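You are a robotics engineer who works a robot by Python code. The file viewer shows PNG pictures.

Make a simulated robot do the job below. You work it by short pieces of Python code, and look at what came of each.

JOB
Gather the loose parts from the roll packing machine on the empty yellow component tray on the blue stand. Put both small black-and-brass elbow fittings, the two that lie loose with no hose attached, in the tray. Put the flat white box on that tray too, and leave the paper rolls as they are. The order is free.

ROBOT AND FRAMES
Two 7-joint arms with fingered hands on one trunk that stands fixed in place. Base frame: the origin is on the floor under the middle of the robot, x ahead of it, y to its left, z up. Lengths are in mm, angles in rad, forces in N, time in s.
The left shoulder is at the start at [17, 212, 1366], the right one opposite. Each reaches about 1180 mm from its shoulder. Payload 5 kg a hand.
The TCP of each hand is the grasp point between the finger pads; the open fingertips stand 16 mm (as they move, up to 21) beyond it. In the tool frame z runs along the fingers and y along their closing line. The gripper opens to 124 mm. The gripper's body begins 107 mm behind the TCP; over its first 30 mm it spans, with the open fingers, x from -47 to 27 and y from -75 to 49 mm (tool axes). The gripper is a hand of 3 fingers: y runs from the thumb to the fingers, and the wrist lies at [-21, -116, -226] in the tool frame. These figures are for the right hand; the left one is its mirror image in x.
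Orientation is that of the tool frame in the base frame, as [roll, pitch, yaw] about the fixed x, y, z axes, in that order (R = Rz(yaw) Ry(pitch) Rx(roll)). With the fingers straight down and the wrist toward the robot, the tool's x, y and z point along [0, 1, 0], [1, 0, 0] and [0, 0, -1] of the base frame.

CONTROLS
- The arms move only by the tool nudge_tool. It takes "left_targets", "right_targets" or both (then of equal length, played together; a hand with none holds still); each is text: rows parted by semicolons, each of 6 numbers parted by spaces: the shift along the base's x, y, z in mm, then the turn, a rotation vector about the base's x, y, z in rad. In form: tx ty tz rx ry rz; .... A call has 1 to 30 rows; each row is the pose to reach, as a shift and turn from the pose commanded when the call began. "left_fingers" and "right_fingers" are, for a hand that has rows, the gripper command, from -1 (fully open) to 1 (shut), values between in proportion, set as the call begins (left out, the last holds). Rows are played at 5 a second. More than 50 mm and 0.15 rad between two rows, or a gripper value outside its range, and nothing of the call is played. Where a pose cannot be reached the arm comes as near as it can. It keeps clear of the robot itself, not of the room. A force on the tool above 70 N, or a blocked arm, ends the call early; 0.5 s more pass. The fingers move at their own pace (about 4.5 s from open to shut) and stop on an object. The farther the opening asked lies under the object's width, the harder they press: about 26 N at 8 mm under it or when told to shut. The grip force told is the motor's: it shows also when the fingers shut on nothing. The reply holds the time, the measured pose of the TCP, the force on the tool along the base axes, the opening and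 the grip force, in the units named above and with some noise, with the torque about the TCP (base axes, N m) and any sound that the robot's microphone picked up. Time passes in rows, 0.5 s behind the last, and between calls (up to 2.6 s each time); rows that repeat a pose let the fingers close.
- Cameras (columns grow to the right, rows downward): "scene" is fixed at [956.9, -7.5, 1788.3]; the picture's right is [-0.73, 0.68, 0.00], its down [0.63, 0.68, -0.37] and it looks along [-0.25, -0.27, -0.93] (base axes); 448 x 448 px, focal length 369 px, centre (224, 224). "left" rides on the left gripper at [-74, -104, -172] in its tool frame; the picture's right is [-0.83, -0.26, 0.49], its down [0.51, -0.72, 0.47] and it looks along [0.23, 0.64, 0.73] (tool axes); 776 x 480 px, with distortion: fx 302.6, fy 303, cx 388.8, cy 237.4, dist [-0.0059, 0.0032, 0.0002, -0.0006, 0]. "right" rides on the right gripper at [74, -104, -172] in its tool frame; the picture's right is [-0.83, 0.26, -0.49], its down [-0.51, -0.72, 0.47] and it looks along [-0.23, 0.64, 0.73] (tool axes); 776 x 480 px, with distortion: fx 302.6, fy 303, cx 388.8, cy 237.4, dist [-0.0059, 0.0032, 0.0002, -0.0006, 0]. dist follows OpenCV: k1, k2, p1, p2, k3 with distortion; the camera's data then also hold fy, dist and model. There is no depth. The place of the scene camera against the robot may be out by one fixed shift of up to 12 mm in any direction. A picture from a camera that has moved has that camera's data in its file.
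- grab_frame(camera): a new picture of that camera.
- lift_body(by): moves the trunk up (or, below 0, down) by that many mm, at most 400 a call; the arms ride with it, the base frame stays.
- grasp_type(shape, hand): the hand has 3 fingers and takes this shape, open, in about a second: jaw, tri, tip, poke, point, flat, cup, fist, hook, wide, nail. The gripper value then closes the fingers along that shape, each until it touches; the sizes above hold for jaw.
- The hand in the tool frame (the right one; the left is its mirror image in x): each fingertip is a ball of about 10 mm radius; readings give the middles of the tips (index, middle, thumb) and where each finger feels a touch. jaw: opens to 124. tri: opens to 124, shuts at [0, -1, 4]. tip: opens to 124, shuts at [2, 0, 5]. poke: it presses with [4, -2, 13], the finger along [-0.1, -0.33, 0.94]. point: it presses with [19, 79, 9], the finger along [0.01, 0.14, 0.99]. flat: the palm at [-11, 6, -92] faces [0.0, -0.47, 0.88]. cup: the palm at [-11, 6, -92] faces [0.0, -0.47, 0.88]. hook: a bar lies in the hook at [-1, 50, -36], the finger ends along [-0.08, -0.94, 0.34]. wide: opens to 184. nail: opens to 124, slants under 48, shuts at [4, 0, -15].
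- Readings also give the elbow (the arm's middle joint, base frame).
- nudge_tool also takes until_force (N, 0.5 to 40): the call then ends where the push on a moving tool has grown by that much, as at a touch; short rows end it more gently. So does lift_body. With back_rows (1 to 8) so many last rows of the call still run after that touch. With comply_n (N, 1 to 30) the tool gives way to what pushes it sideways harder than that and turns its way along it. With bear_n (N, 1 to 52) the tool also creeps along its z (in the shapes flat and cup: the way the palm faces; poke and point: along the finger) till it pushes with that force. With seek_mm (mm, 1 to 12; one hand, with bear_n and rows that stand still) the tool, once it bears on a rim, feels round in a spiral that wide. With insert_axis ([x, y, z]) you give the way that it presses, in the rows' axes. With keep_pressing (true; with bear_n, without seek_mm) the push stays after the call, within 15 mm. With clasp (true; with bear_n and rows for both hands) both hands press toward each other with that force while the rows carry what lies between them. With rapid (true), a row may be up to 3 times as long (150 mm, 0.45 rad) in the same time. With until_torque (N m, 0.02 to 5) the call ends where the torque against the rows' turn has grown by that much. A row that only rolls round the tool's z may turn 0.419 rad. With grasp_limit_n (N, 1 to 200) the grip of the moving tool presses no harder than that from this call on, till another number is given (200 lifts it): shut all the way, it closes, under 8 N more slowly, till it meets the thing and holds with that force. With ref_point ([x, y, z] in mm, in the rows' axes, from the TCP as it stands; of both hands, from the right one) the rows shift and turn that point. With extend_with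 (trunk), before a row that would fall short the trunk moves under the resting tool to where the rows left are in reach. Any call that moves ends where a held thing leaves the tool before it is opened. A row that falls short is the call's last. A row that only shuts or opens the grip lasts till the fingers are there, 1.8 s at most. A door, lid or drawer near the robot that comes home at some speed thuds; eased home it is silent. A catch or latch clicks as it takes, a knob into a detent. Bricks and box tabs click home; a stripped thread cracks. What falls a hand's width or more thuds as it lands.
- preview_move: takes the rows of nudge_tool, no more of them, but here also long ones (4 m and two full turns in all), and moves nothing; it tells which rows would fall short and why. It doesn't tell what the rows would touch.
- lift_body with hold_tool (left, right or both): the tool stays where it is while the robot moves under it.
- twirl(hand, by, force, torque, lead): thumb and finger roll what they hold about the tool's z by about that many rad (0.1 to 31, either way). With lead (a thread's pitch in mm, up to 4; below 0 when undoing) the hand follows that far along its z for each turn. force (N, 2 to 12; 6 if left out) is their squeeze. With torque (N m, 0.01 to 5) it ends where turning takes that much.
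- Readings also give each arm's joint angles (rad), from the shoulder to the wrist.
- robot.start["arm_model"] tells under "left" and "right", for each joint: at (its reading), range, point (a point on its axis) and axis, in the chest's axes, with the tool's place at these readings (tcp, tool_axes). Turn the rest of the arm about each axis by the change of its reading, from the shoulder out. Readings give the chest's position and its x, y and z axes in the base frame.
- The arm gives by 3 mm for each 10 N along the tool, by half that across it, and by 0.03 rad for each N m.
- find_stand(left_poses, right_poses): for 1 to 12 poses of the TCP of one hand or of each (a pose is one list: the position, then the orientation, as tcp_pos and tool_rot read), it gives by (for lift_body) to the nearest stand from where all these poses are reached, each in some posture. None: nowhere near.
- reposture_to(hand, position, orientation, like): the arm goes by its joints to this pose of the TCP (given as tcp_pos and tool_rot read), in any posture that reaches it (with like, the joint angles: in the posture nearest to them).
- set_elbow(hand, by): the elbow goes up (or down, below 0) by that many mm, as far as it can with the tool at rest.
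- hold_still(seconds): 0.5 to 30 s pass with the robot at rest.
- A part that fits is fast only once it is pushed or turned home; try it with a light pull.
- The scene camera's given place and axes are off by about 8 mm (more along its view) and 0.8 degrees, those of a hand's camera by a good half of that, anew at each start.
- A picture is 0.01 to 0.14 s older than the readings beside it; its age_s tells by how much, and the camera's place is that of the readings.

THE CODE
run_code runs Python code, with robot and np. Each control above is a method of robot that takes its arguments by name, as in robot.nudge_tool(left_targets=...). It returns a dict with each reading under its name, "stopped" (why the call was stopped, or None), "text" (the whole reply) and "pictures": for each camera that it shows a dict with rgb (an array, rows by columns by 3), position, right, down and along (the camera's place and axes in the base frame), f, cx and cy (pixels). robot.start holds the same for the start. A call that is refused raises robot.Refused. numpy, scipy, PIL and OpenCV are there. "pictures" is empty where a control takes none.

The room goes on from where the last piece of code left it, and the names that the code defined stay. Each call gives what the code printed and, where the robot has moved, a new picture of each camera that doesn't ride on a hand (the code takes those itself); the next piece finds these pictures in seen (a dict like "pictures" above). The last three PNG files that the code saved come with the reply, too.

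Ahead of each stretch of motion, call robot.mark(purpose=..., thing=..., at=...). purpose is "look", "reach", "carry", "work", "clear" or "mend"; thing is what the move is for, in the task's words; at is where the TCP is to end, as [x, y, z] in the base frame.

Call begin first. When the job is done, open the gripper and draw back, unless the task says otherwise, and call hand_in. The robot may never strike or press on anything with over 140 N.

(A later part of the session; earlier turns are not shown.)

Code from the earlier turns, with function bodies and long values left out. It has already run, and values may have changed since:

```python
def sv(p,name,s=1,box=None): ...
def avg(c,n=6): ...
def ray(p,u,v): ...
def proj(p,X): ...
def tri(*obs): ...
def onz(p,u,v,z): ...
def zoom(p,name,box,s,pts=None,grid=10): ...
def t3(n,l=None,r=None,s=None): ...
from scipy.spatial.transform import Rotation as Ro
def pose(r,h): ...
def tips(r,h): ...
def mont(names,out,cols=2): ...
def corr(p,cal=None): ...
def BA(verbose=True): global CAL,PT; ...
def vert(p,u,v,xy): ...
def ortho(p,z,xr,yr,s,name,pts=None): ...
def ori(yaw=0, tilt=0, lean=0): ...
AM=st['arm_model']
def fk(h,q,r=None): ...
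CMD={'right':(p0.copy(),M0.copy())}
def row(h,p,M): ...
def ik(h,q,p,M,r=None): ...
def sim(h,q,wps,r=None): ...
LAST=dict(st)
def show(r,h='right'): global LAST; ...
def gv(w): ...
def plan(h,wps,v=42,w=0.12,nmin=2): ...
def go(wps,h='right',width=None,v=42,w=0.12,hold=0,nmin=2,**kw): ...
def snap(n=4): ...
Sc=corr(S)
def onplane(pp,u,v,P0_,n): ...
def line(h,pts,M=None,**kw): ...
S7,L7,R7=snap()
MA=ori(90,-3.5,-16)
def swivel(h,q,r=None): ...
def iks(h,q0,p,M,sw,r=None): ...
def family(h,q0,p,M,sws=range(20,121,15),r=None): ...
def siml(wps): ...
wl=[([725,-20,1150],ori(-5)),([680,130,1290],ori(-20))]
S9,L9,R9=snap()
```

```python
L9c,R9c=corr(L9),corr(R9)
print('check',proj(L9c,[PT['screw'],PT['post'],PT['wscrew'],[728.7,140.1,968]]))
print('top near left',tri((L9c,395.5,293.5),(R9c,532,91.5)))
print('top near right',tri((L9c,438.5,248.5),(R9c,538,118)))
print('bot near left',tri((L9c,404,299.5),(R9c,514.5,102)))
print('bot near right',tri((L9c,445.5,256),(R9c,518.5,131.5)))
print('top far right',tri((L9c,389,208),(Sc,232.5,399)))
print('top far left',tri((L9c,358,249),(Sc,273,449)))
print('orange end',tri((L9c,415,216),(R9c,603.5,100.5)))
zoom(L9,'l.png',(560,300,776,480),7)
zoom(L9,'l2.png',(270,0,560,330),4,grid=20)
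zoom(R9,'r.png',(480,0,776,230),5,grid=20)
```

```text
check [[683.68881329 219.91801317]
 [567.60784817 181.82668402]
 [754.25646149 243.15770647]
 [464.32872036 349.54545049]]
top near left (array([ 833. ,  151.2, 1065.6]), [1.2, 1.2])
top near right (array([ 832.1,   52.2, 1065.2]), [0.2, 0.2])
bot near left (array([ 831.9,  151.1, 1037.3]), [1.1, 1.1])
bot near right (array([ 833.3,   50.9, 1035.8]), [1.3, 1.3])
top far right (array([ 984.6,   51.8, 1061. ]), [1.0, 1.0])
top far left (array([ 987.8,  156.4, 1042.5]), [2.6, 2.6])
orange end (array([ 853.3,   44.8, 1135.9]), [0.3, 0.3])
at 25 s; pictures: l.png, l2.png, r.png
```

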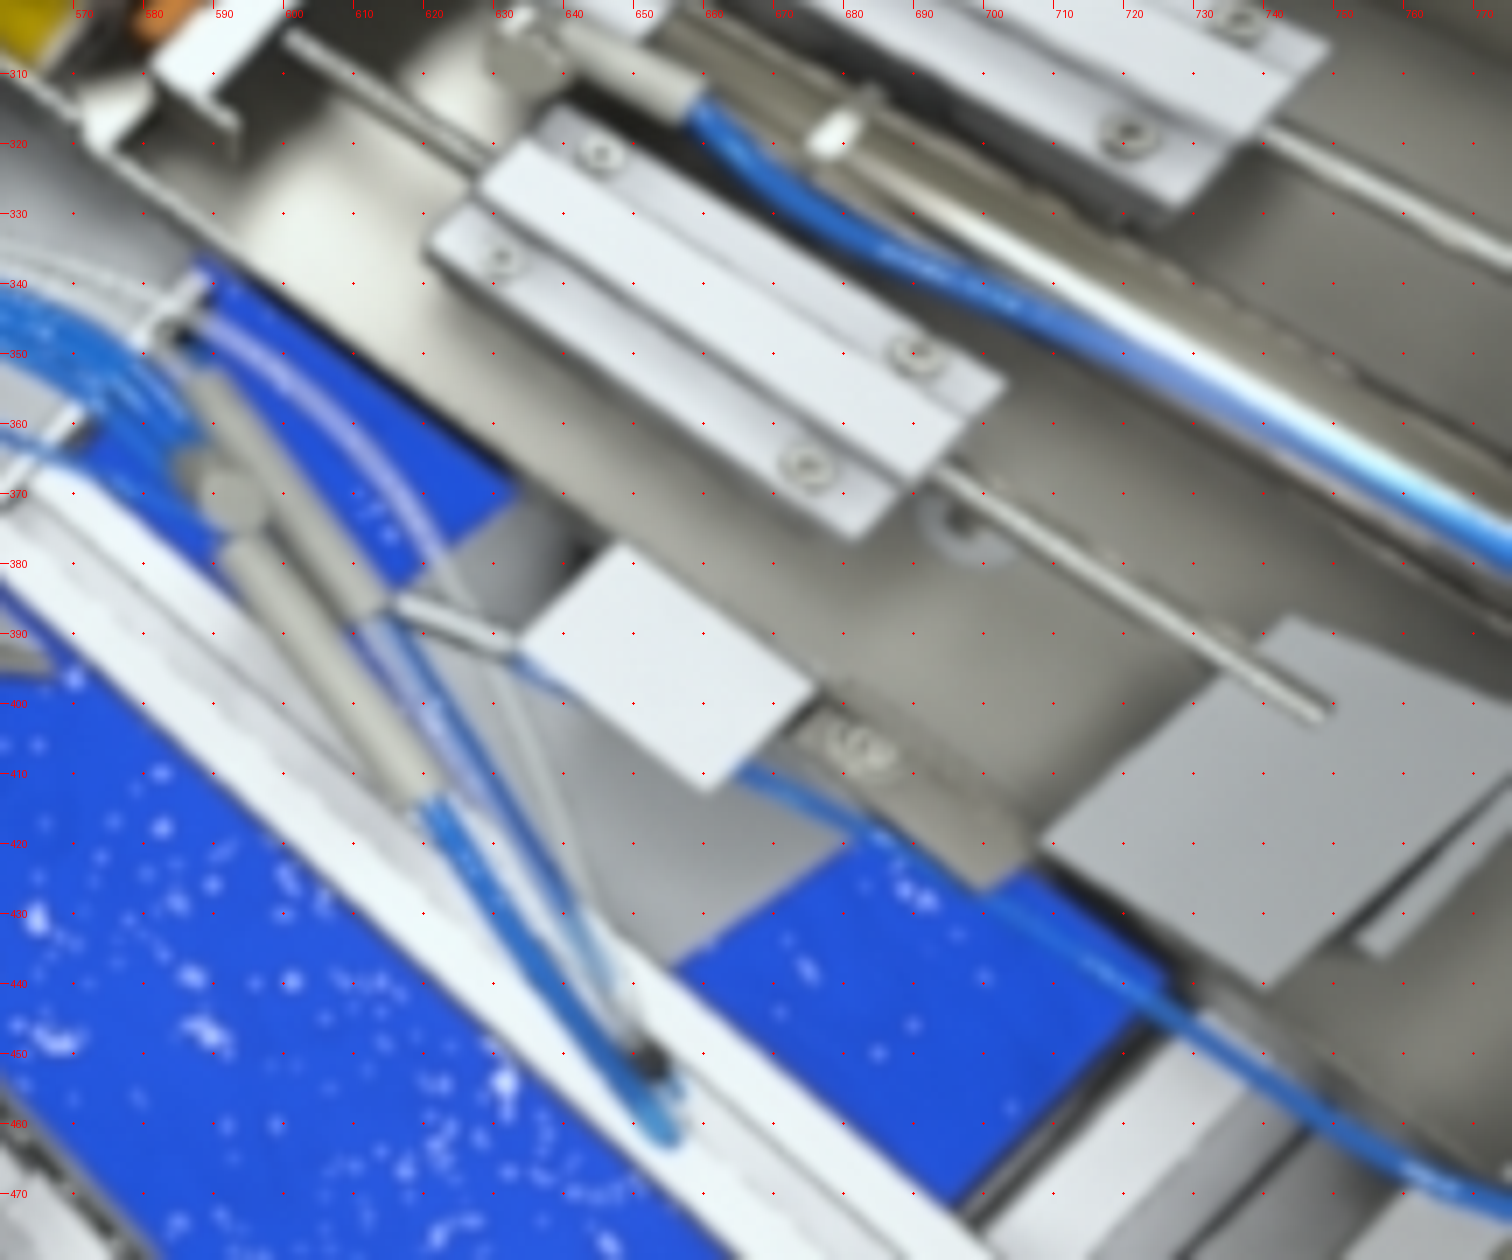

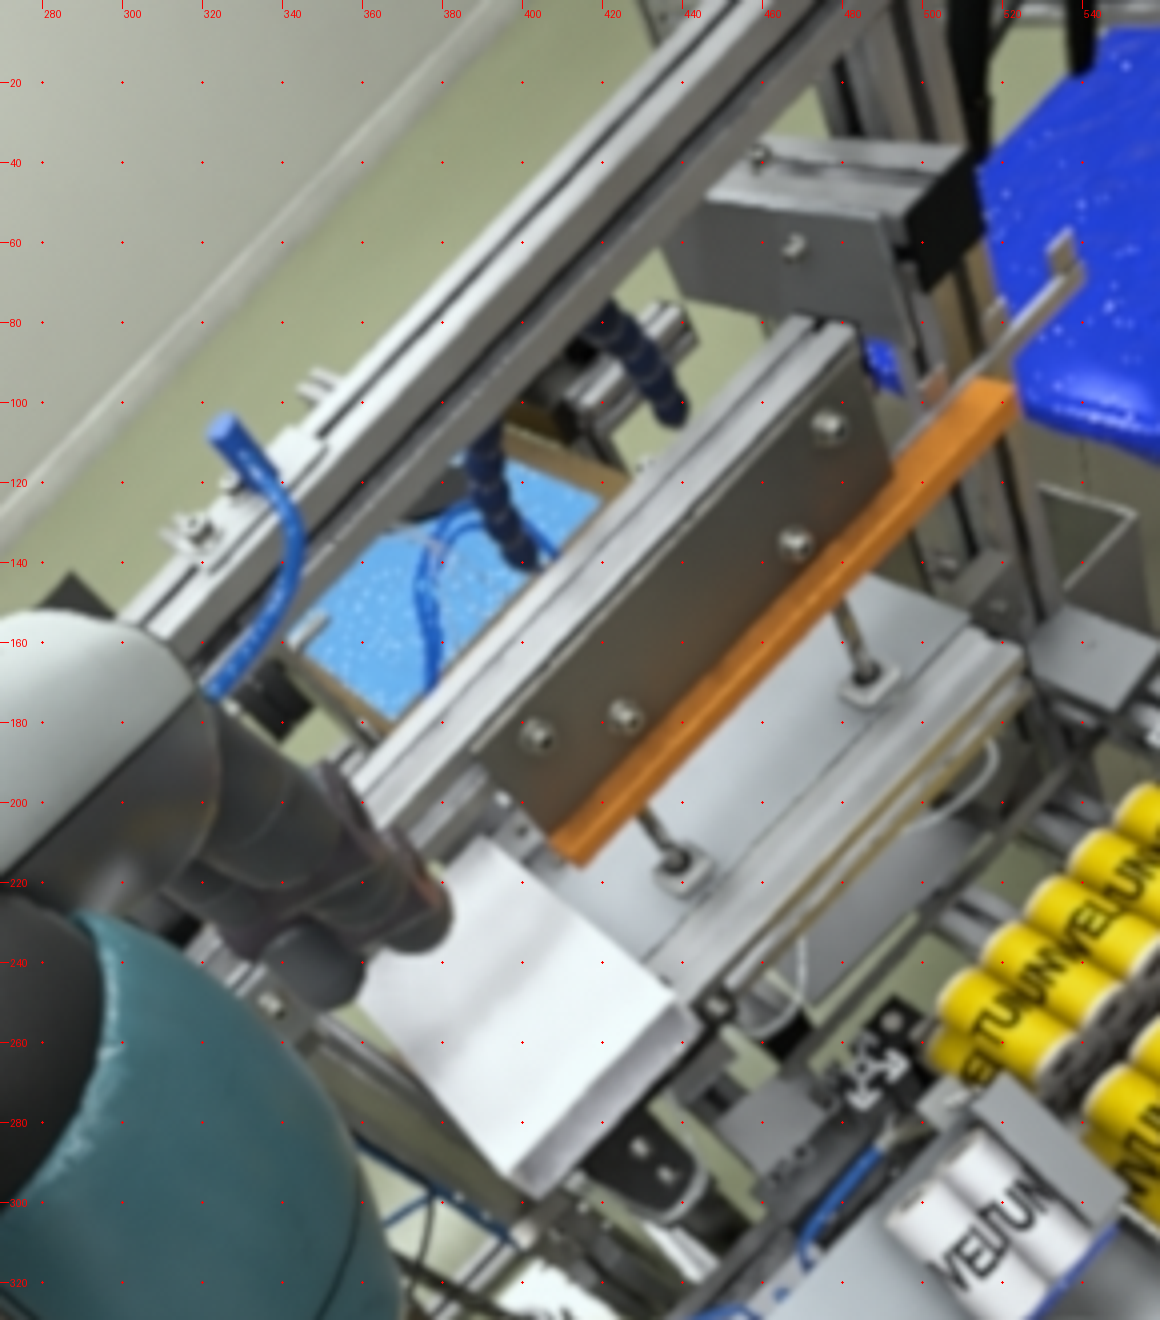

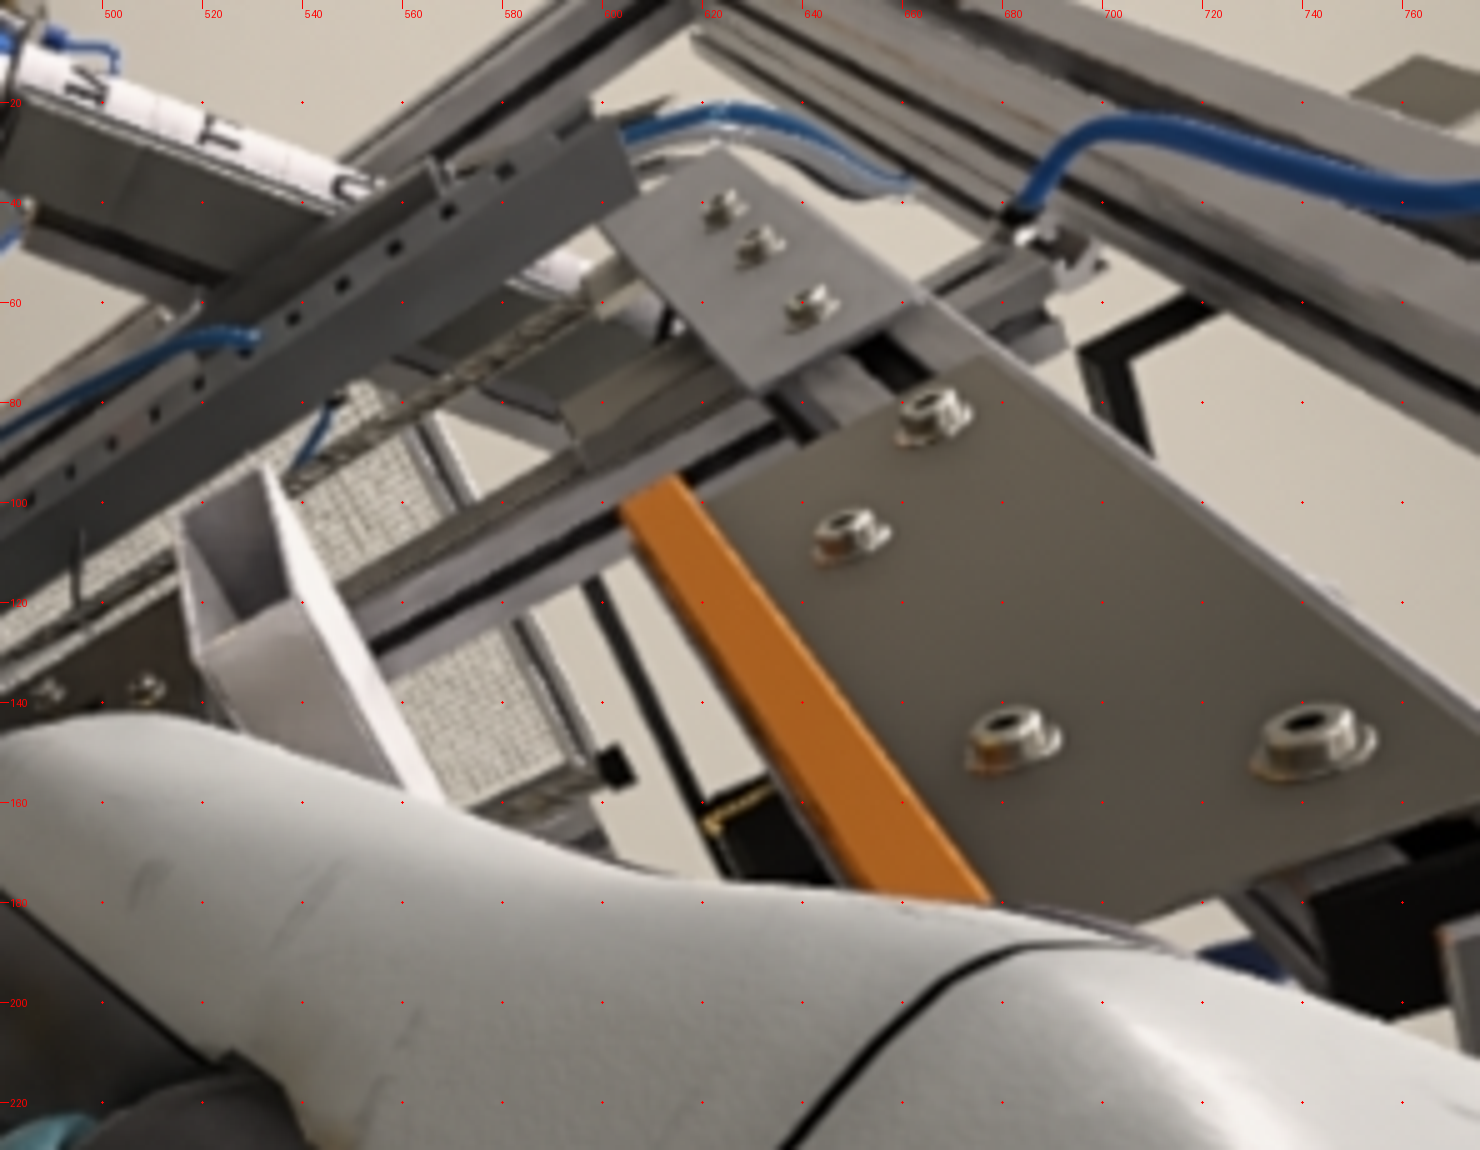

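```python
lim=np.array(AM['right']['range'])
def margin(p,M,dz,q0=[-1.14,2.35,.67,1.45,-.18,.59,1.12],sws=range(15,80,3)):
    rr=dict(LAST);rr['chest position']=np.array(LAST['chest position'])+[0,0,dz];best=(-9,);q=np.array(q0)
    for sw in sws:
        q,c=iks('right',q,np.array(p,float),M,sw,rr)
        if c<1e-8:
            m=np.minimum(q-lim[:,0],lim[:,1]-q).min()
            if m>best[0]:best=(round(m,3),sw,q.round(2))
    return best
TR=Ro.from_euler('x',-7.2,degrees=True).as_matrix()
print(TR@[0,0,1])
cands={'A':([762,-252.5,884],MA),'Aplace':([668,-486.5,822],ori(0,0,-7-16)),'box':([885,101,1053],ori(90,0,-50)),'boxplace50':([670,-560,845],TR@ori(90,0,-50)),'boxplace40':([670,-560,845],TR@ori(90,0,-40))}
for dz in [-40,-70,-100]:
    for k,(p,M) in cands.items(): print(dz,k,margin(p,M,dz))
for z in [50,150,300,500,600]: print(z,onz(Sc,378,172,z),onz(Sc,430,122,z),onz(Sc,445,95,z))
```

```text
[0.         0.12533323 0.9921147 ]
-40 A (np.float64(0.021), 39, array([-1.13,  2.52,  0.51,  1.37,  0.19,  0.58,  0.88]))
-40 Aplace (np.float64(0.129), 30, array([-1.02,  2.41,  0.23,  1.76,  0.39, -0.68,  1.79]))
-40 box (np.float64(-0.197), 75, array([-1.35,  2.76,  1.25,  1.42,  0.98, -0.33, -0.32]))
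-40 boxplace50 (np.float64(0.144), 18, array([-1.01,  2.24, -0.02,  1.47,  1.14,  0.74, -0.68]))
-40 boxplace40 (np.float64(0.167), 21, array([-0.98,  2.25,  0.02,  1.43,  0.87,  0.65, -0.31]))
-70 A (np.float64(0.06), 42, array([-1.09,  2.49,  0.54,  1.4 ,  0.08,  0.59,  0.98]))
-70 Aplace (np.float64(0.187), 33, array([-0.96,  2.38,  0.24,  1.8 ,  0.45, -0.69,  1.7 ]))
-70 box (np.float64(-0.189), 75, array([-1.31,  2.75,  1.27,  1.43,  1.05, -0.36, -0.38]))
-70 boxplace50 (np.float64(0.237), 24, array([-0.92,  2.18, -0.  ,  1.51,  1.02,  0.67, -0.6 ]))
-70 boxplace40 (np.float64(0.253), 24, array([-0.9 ,  2.23,  0.01,  1.47,  0.78,  0.63, -0.24]))
-100 A (np.float64(0.097), 45, array([-1.05,  2.46,  0.57,  1.43, -0.02,  0.6 ,  1.08]))
-100 Aplace (np.float64(0.241), 39, array([-0.91,  2.3 ,  0.29,  1.83,  0.52, -0.72,  1.56]))
-100 box (np.float64(-0.175), 78, array([-1.31,  2.74,  1.33,  1.44,  1.13, -0.41, -0.46]))
-100 boxplace50 (np.float64(0.331), 30, array([-0.82,  2.13,  0.01,  1.55,  0.88,  0.61, -0.49]))
-100 boxplace40 (np.float64(0.339), 27, array([-0.81,  2.21, -0.01,  1.51,  0.69,  0.61, -0.16]))
50 [-309.1 -144.    50. ] [-779.6 -144.2   50. ] [-1001.3  -196.6    50. ]
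150 [-236.4 -135.8  150. ] [-679.9 -135.9  150. ] [-888.9 -185.3  150. ]
300 [-127.3 -123.4  300. ] [-530.4 -123.5  300. ] [-720.3 -168.4  300. ]
500 [  18.1 -106.9  500. ] [-331. -107.  500.] [-495.5 -145.9  500. ]
600 [ 90.8 -98.7 600. ] [-231.3  -98.8  600. ] [-383.1 -134.7  600. ]
at 25 s; pictures: none, as the robot has not moved
```

```python
robot.mark(purpose='reach',thing='farther black-and-brass elbow fitting',at=[762,-253,884])
r=robot.lift_body(by=-45);show(r)
CMD['right']=(pose(r,'right')[0],MA);CMD['left']=pose(r,'left')
print(Ro.from_matrix(pose(r,'right')[1]@MA.T).as_rotvec())
print(robot.preview_move(right_targets=row('right',[762,-253,882],MA))['text'])
print(robot.preview_move(right_targets='0 0 0 0 0 0')['text'],tips(r,'right'))
```

```text
stopped: None
time_s: 26.6
right_tcp_pos: [737.9, -279.9, 930.1]
right_tool_rot: [3.08, 0.282, 3.121]
right_ft_force: [-0.7, -0.3, 0.0]
right_ft_torque: [0.01, -0.02, -0.04]
right_gripper_width: 49.0
right_finger_force: 0.0
right_shape: tip
right_fingertips: [[0.1, 33.6, 4.7], [-12.9, -4.6, -57.4], [0.7, -35.3, 4.0]]
right_joint angles: [-0.806, 2.409, 0.426, 1.573, 0.117, 0.539, 0.918]
right_elbow: [390.1, -521.8, 1443.9]
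trunk travel left (down, up): [-505.0, 59.0]
chest position: [25.5, 0.5, 1327.4]
chest axes: [[0.9477, -0.0001, -0.3192], [0.0, 1.0, -0.0003], [0.3192, 0.0003, 0.9477]]
[-0.0019352  -0.00324585 -0.00362838]
every row is in reach
right fingertips at the last pose, as now bent (base frame): [[764.0, -219.0, 877.0], [760.0, -261.0, 938.0], [764.0, -288.0, 875.0]]
every row is in reach
right fingertips at the last pose, as now bent (base frame): [[740.0, -245.0, 925.0], [736.0, -288.0, 986.0], [740.0, -314.0, 923.0]] [[ 739.23021345 -246.09463402  927.55289122]
 [ 734.25987493 -287.95121322  988.4460149 ]
 [ 738.2226588  -314.90091315  923.9834675 ]]
at 27 s; pictures: scene
```

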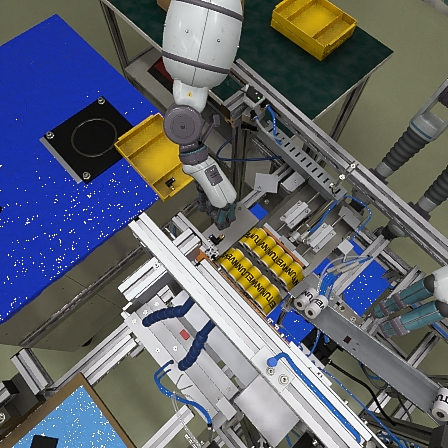

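```python
def sync(h='right'):
    t=np.array(robot.preview_move(**{h+'_targets':'0 0 0 0 0 0'})[h+' fingertips at the last pose, as now bent (base frame)'])
    M=CMD[h][1];p=(t-np.array(LAST[h+'_fingertips'])@M.T).mean(0);print('cmd',p.round(1),'was',CMD[h][0].round(1));CMD[h]=(p,M)
sync()
r=go([([750,-261,917],MA),([757,-254.5,904],MA)],v=14,hold=1)
S10,L10,R10=snap();R10c=corr(R10)
zoom(R10c,'r.png',(300,170,500,410),5,[PT[k] for k in ['Ablue','Abrass']]+list(tips(r,'right')))
zoom(corr(L10),'l.png',(550,140,690,260),8,[PT[k] for k in ['Ablue','Abrass','screw','post']]+list(tips(r,'right')))
ortho(R10c,874.5,(720,800),(-285,-205),8,'m.png')
print(tips(r,'right'))
```

```text
cmd [ 739.3 -279.2  928.1] was [ 737.9 -279.9  930.1]
stopped: None
time_s: 28.0
right_tcp_pos: [757.7, -256.3, 905.6]
right_tool_rot: [3.08, 0.28, 3.122]
right_ft_force: [0.4, -0.1, 0.3]
right_ft_torque: [-0.02, 0.0, 0.01]
right_gripper_width: 49.0
right_finger_force: 0.2
right_shape: tip
right_fingertips: [[0.1, 33.6, 4.7], [-12.9, -4.6, -57.4], [0.7, -35.3, 4.0]]
right_joint angles: [-0.885, 2.457, 0.475, 1.515, 0.14, 0.524, 0.913]
right_elbow: [412.7, -500.9, 1423.1]
right joints allow a turn about the tool's z of: [3.316, -1.92]
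trunk travel left (down, up): [-505.0, 59.0]
chest position: [27.5, -0.1, 1325.8]
chest axes: [[0.9472, 0.0001, -0.3207], [0.0, 1.0, 0.0002], [0.3207, -0.0002, 0.9472]]
[[ 758.99131292 -222.49322088  903.05162863]
 [ 754.18460446 -264.35713562  963.95284534]
 [ 758.04542675 -291.30033329  899.48139313]]
at 28 s; pictures: scene, r.png, l.png, m.png
```

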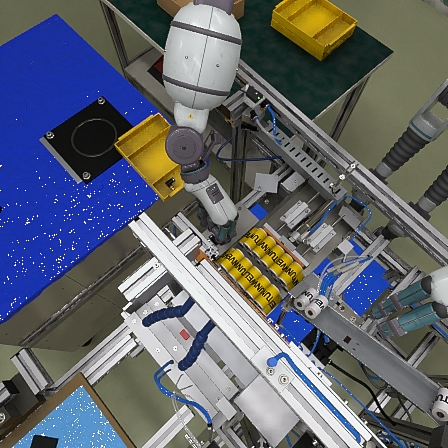

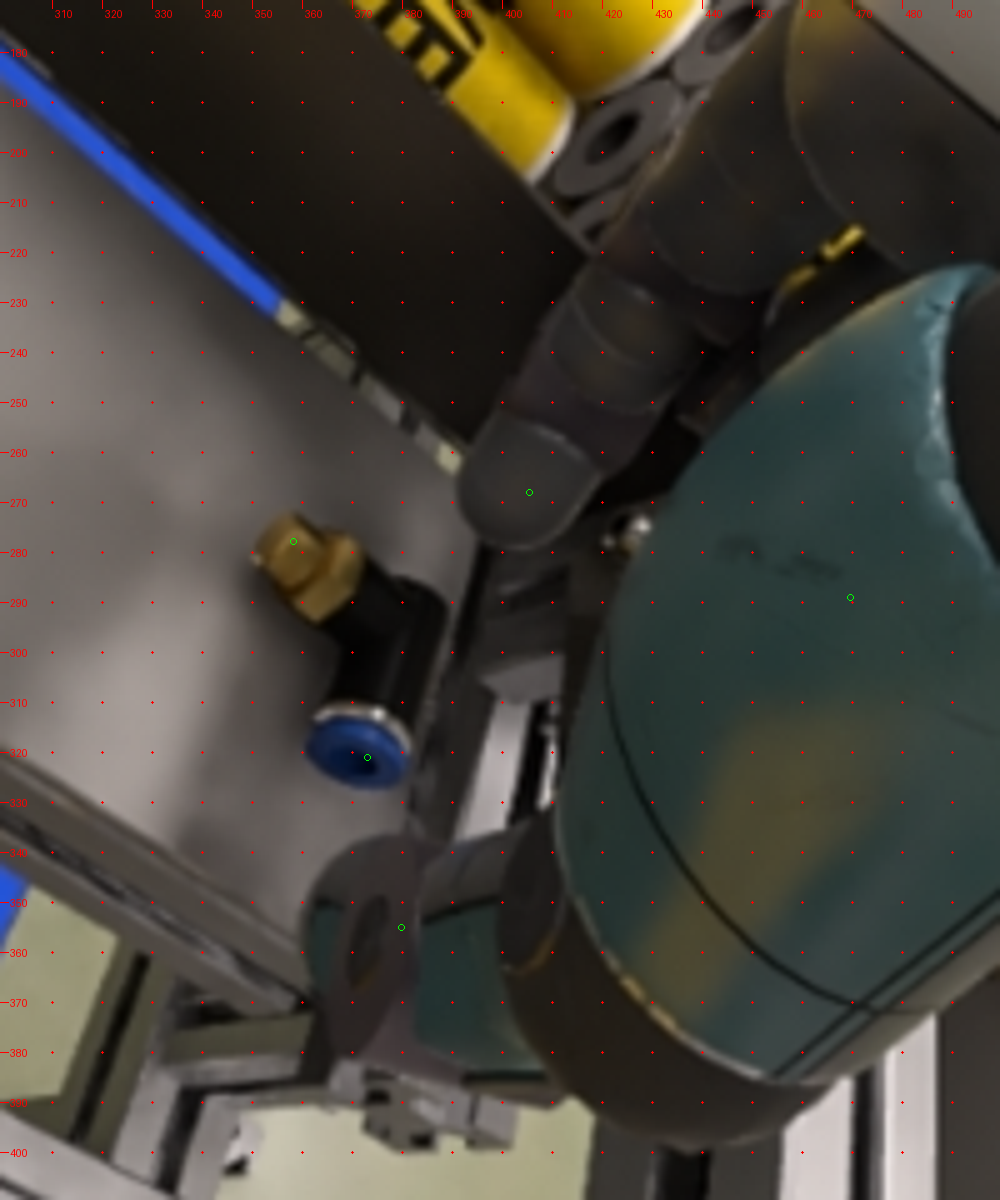

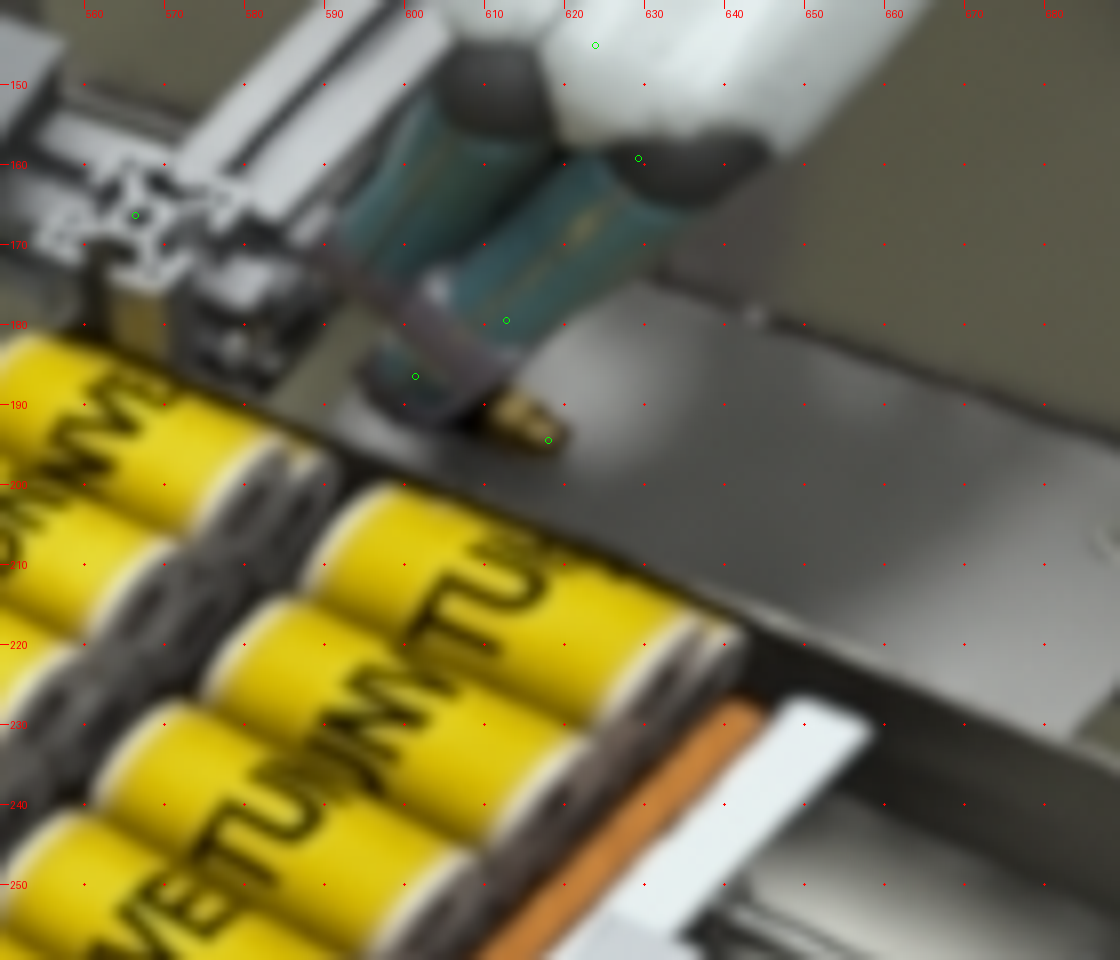

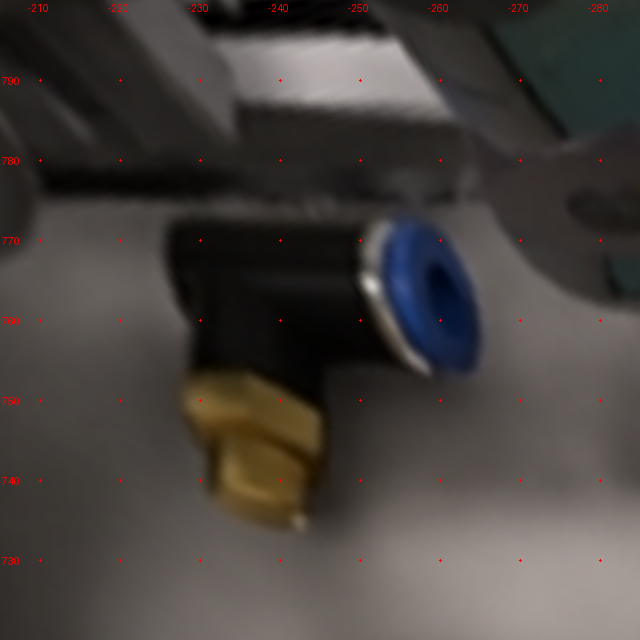

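```python
MA2=ori(90,-2.5,-16)
r=line('right',[[758.3,-252,899],[759.6,-251.3,894],[760.6,-251.3,889.5],[761.2,-251.3,886],[761.4,-251.3,884],[761.4,-251.3,882.5],[761.4,-251.3,881.5]],M=MA2,until_force=3)
S11,L11,R11=snap();R11c=corr(R11)
zoom(R11c,'r.png',(300,170,500,410),5,[PT[k] for k in ['Ablue','Abrass']]+list(tips(r,'right')))
print(tips(r,'right'))
```

```text
stopped: None
time_s: 30.0
right_tcp_pos: [761.0, -252.7, 881.9]
right_tool_rot: [3.098, 0.281, 3.127]
right_ft_force: [-0.5, -0.6, 1.9]
right_ft_torque: [0.07, 0.01, 0.01]
right_gripper_width: 49.0
right_finger_force: 0.1
right_shape: tip
right_fingertips: [[0.1, 33.6, 4.7], [-12.9, -4.6, -57.4], [0.7, -35.3, 4.0]]
right_touch: [[3.3, 36.5, 16.1], -, -]
right_joint angles: [-0.927, 2.478, 0.485, 1.487, 0.143, 0.506, 0.901]
right_elbow: [424.4, -494.6, 1408.3]
right joints allow a turn about the tool's z of: [0.873, -1.396]
trunk travel left (down, up): [-505.0, 59.0]
chest position: [27.1, 0.1, 1325.8]
chest axes: [[0.9473, 0.0, -0.3203], [0.0, 1.0, 0.0], [0.3203, 0.0, 0.9473]]
[[ 762.29274475 -218.94236943  878.76771823]
 [ 757.44359341 -259.74591046  940.38108342]
 [ 761.35011154 -287.80099539  876.38841723]]
at 30 s; pictures: scene, r.png
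```

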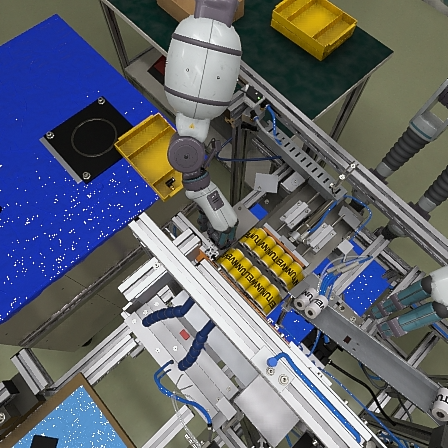

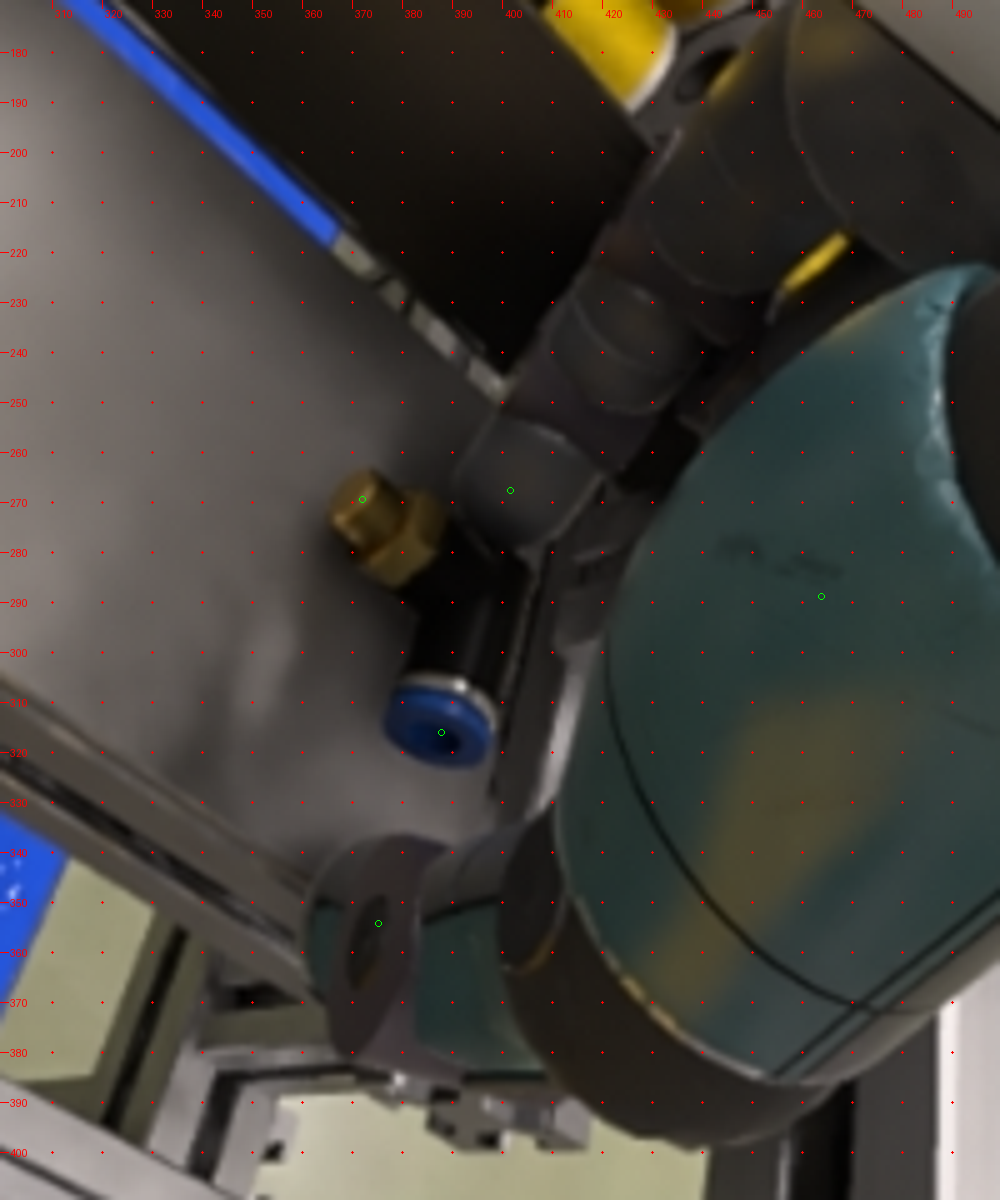

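```python
a,A=CMD['right']
r=line('right',[a+d for d in np.array([[0.3,1.5,1],[0.6,3,1.3],[0.8,4,1.3],[0.8,4,1.3],[0.8,4,1.3],[0.8,4,1.3]])],right_fingers=1,grasp_limit_n=8)
S12,L12,R12=snap()
zoom(corr(R12),'r.png',(300,170,500,410),5,[PT[k] for k in ['Ablue','Abrass']]+list(tips(r,'right')))
print(tips(r,'right'))
```

```text
stopped: None
time_s: 31.7
right_tcp_pos: [761.7, -247.5, 884.6]
right_tool_rot: [3.096, 0.281, 3.128]
right_ft_force: [0.5, 1.1, 4.7]
right_mean force: [0.37, 0.43, 2.79]
right_ft_torque: [0.15, 0.01, 0.0]
right_gripper_width: 23.4
right_finger_force: 1.2
right_shape: tip
right_fingertips: [[1.8, 16.7, 6.0], [-12.9, -4.6, -57.4], [0.1, -31.7, 3.5]]
right_touch: [[6.3, 17.7, 16.1], -, [0.3, -21.8, 3.9]]
right_joint angles: [-0.925, 2.484, 0.487, 1.491, 0.145, 0.503, 0.904]
right_elbow: [423.8, -492.1, 1413.7]
right joints allow a turn about the tool's z of: [0.873, -1.222]
trunk travel left (down, up): [-505.0, 59.0]
chest position: [27.2, -0.2, 1325.6]
chest axes: [[0.9474, -0.0001, -0.3201], [0.0, 1.0, -0.0003], [0.3201, 0.0003, 0.9474]]
[[ 761.652191   -230.54167648  879.07342985]
 [ 758.15305542 -254.66378247  943.06733622]
 [ 762.54580913 -279.02194785  879.82491775]]
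at 32 s; pictures: scene, r.png
```

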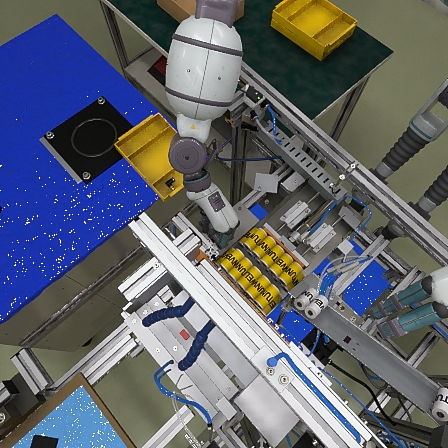

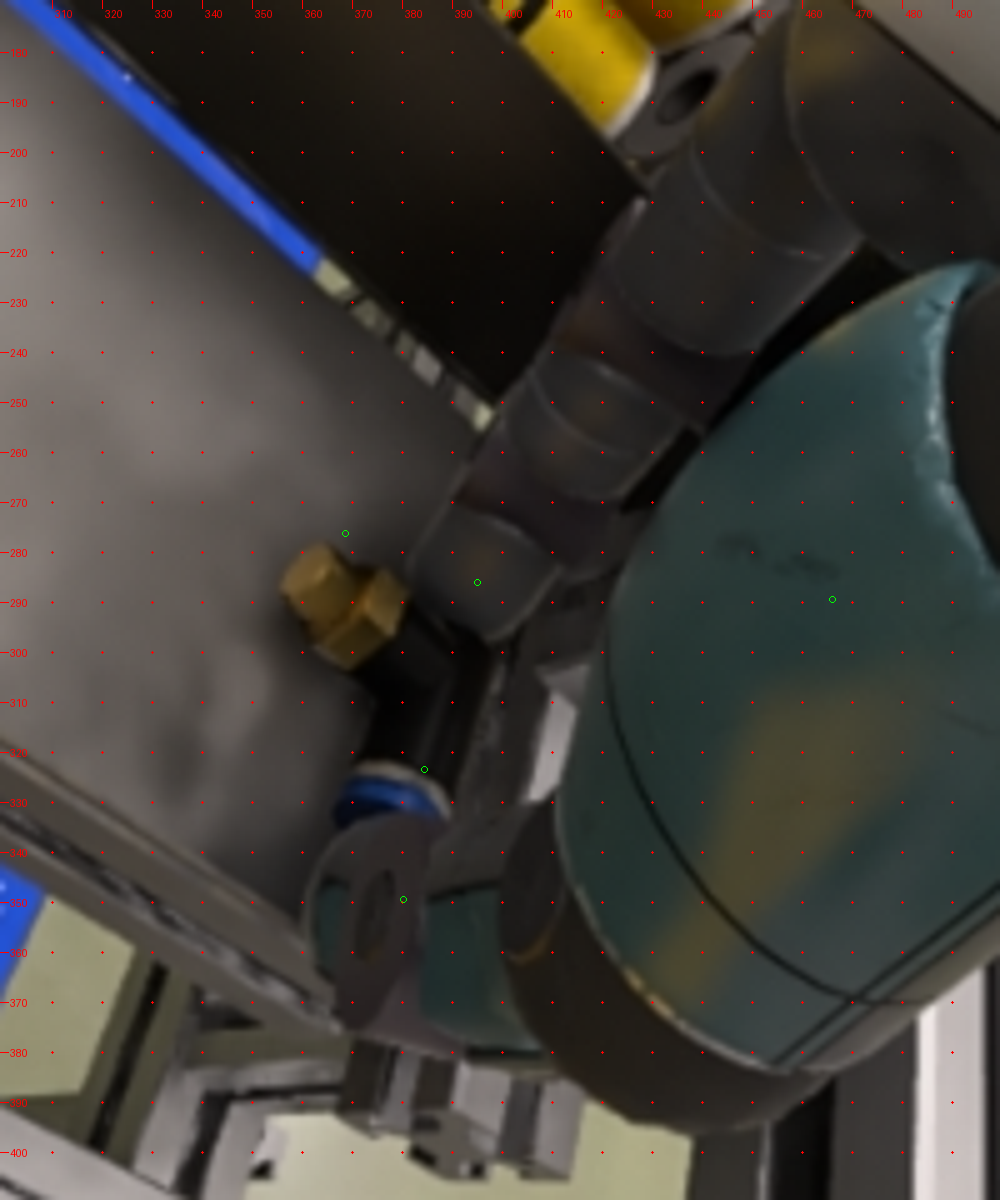

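```python
r=robot.hold_still(seconds=0.5);show(r)
S12,L12,R12=snap()
zoom(corr(R12),'r.png',(330,230,460,400),7,list(tips(r,'right')))
ortho(corr(R12),874.5,(720,800),(-295,-215),8,'m.png',[[t[0],t[1],10] for t in tips(r,'right')[[0,2]]])
print(tips(r,'right'))
```

```text
stopped: None
time_s: 32.2
right_tcp_pos: [760.4, -248.9, 884.4]
right_tool_rot: [3.097, 0.283, 3.126]
right_ft_force: [0.5, -0.3, 4.2]
right_mean force: [-0.03, 0.87, 3.7]
right_ft_torque: [0.07, 0.03, -0.03]
right_gripper_width: 21.5
right_finger_force: 8.0
right_shape: tip
right_fingertips: [[2.6, 14.4, 4.8], [-13.1, -4.7, -59.7], [0.1, -30.2, 2.8]]
right_touch: [[4.1, 11.7, 10.7], -, [-0.5, -24.2, 6.6]]
right_joint angles: [-0.925, 2.484, 0.487, 1.491, 0.145, 0.501, 0.904]
right_elbow: [423.8, -492.1, 1413.7]
trunk travel left (down, up): [-505.0, 59.0]
chest position: [27.3, -0.6, 1325.5]
chest axes: [[0.9473, 0.0, -0.3202], [0.0, 1.0, 0.0], [0.3202, 0.0, 0.9473]]
[[ 759.29098271 -234.28127214  879.68588541]
 [ 756.26928631 -256.1931074   945.12510016]
 [ 760.99239606 -278.9580511   880.39342651]]
at 32 s; pictures: scene, r.png, m.png
```

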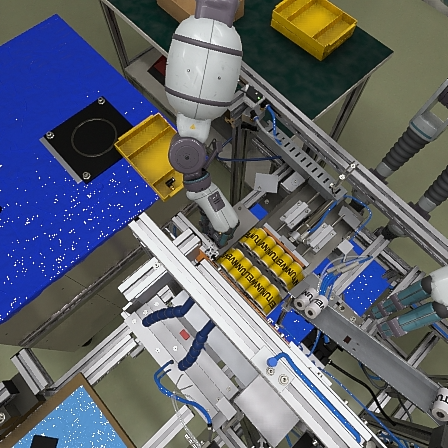

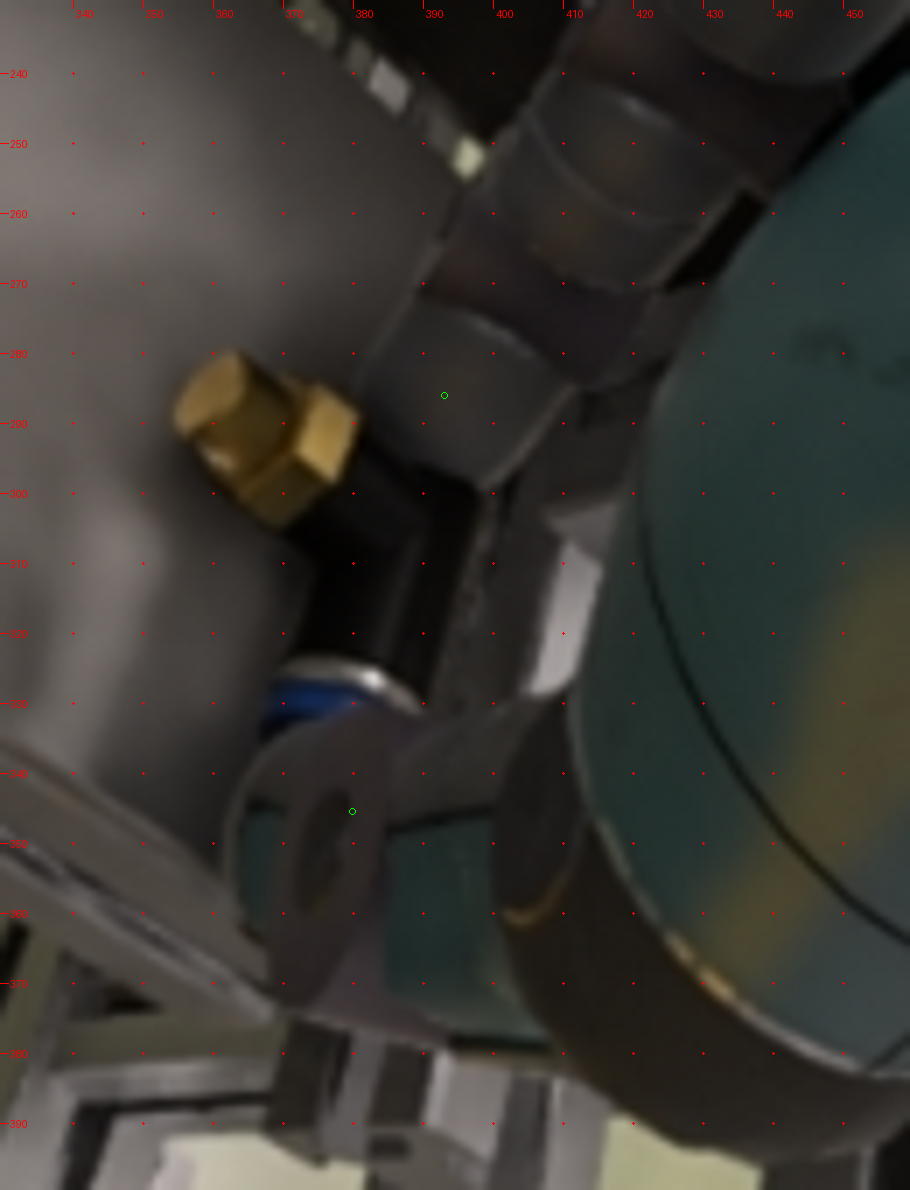

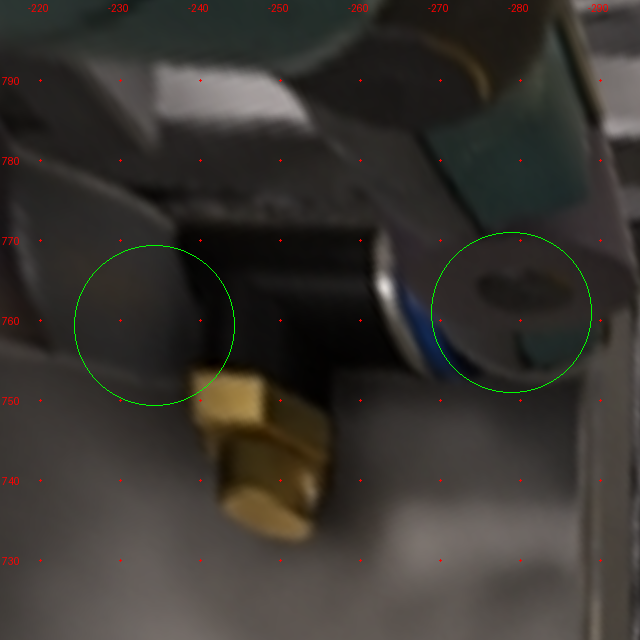

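```python
robot.mark(purpose='carry',thing='farther black-and-brass elbow fitting',at=[672,-487,823])
r=go([([759,-248,900],MA2),([748,-257,922],MA2)],v=11)
S13,L13,R13=snap()
zoom(corr(R13),'r.png',(330,230,460,400),7,list(tips(r,'right')))
ortho(corr(R7),812,(640,790),(-520,-430),6,'m.png')
```

```text
stopped: None
time_s: 34.0
right_tcp_pos: [748.1, -255.7, 921.8]
right_tool_rot: [3.098, 0.281, 3.127]
right_ft_force: [-0.4, -0.2, 1.0]
right_ft_torque: [0.03, -0.01, 0.01]
right_gripper_width: 19.9
right_finger_force: 4.1
right_shape: tip
right_fingertips: [[2.6, 14.8, 6.4], [-12.0, -4.2, -67.2], [1.3, -31.0, 4.1]]
right_touch: [[2.6, 8.2, 6.6], -, [1.3, -22.2, 3.5]]
right_joint angles: [-0.824, 2.459, 0.435, 1.566, 0.133, 0.506, 0.932]
right_elbow: [409.0, -499.4, 1447.5]
right joints allow a turn about the tool's z of: [3.316, -6.283]
trunk travel left (down, up): [-505.0, 59.0]
chest position: [28.4, 0.2, 1325.2]
chest axes: [[0.9472, 0.0, -0.3207], [0.0, 1.0, 0.0001], [0.3207, 0.0, 0.9472]]
at 34 s; pictures: scene, r.png, m.png
```

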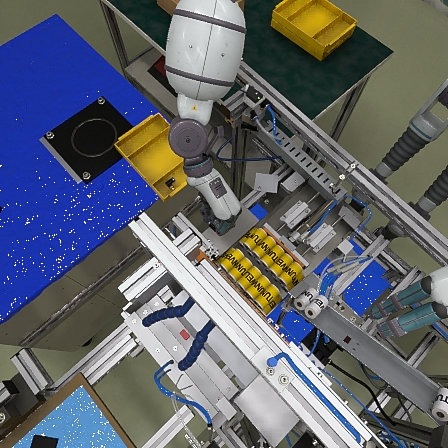

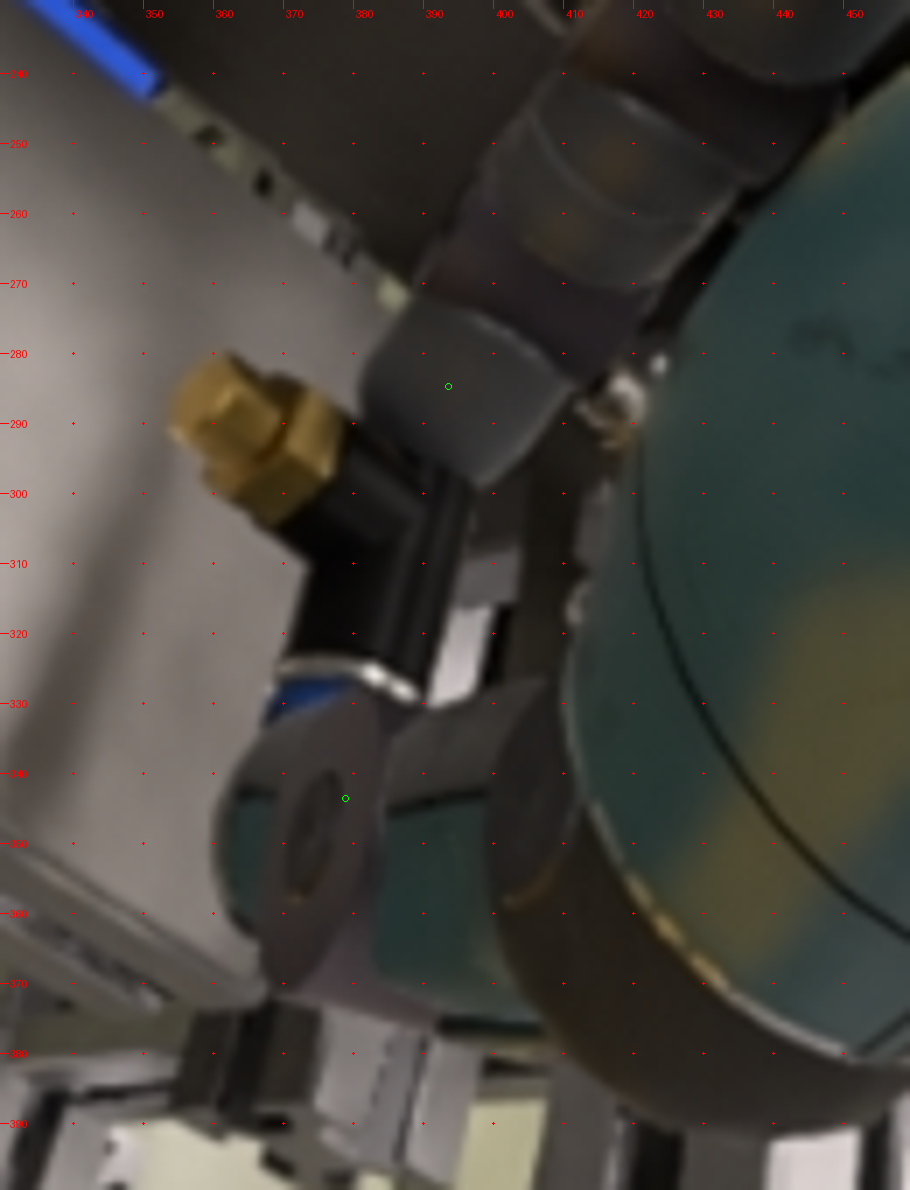

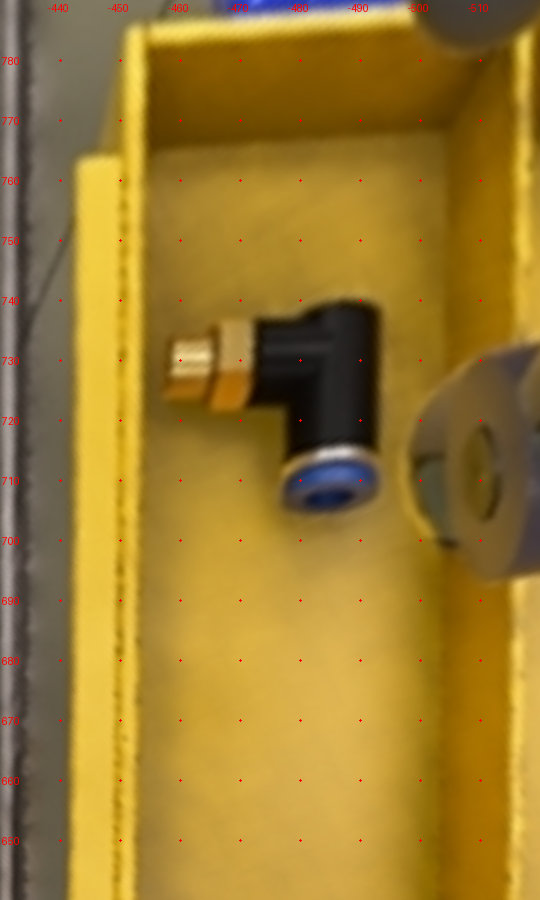

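```python
robot.mark(purpose='carry',thing='farther black-and-brass elbow fitting',at=[712,-656,844])
MP=TR@ori(0,-2.5,-16)
wps=[([722,-380,935],ori(68,-2.5,-16)),([712,-600,905],ori(10,-2.5,-22)),([712,-652.3,874],MP)]
print(len(plan('right',wps,32)),robot.preview_move(right_targets=';'.join(row('right',*x) for x in plan('right',wps,32)+[(np.array([712,-656,842]),MP)]))['text'])
r=go(wps,v=32,grasp_limit_n=9)
S14,L14,R14=snap();R14c=corr(R14)
zoom(R14c,'r.png',(260,160,520,440),4,[PT[k] for k in ['t_fr','t_nr','d_fr','d_nr']],grid=20)
p,M=pose(r,'right')
```

```text
17 every row is in reach
right fingertips at the last pose, as now bent (base frame): [[727.0, -657.0, 836.0], [705.0, -641.0, 908.0], [681.0, -657.0, 837.0]]
stopped: None
time_s: 37.8
right_tcp_pos: [711.8, -652.7, 872.8]
right_tool_rot: [3.093, 0.406, 1.557]
right_ft_force: [-1.2, 0.3, 0.5]
right_ft_torque: [0.0, -0.03, 0.0]
right_gripper_width: 23.6
right_finger_force: 4.0
right_shape: tip
right_fingertips: [[3.0, 15.3, 5.0], [-12.3, -2.7, -70.1], [0.8, -31.4, 3.3]]
right_touch: [[2.3, 7.4, 4.4], -, [1.2, -22.4, 4.0]]
right_joint angles: [-0.73, 2.122, 0.229, 1.595, 0.456, -0.459, 1.403]
right_elbow: [292.6, -614.8, 1410.7]
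right joints allow a turn about the tool's z of: [2.443, -6.283]
trunk travel left (down, up): [-505.0, 59.0]
chest position: [29.8, -0.0, 1322.8]
chest axes: [[0.9451, 0.0, -0.3268], [0.0, 1.0, 0.0002], [0.3268, -0.0002, 0.9451]]
at 38 s; pictures: scene, r.png
```

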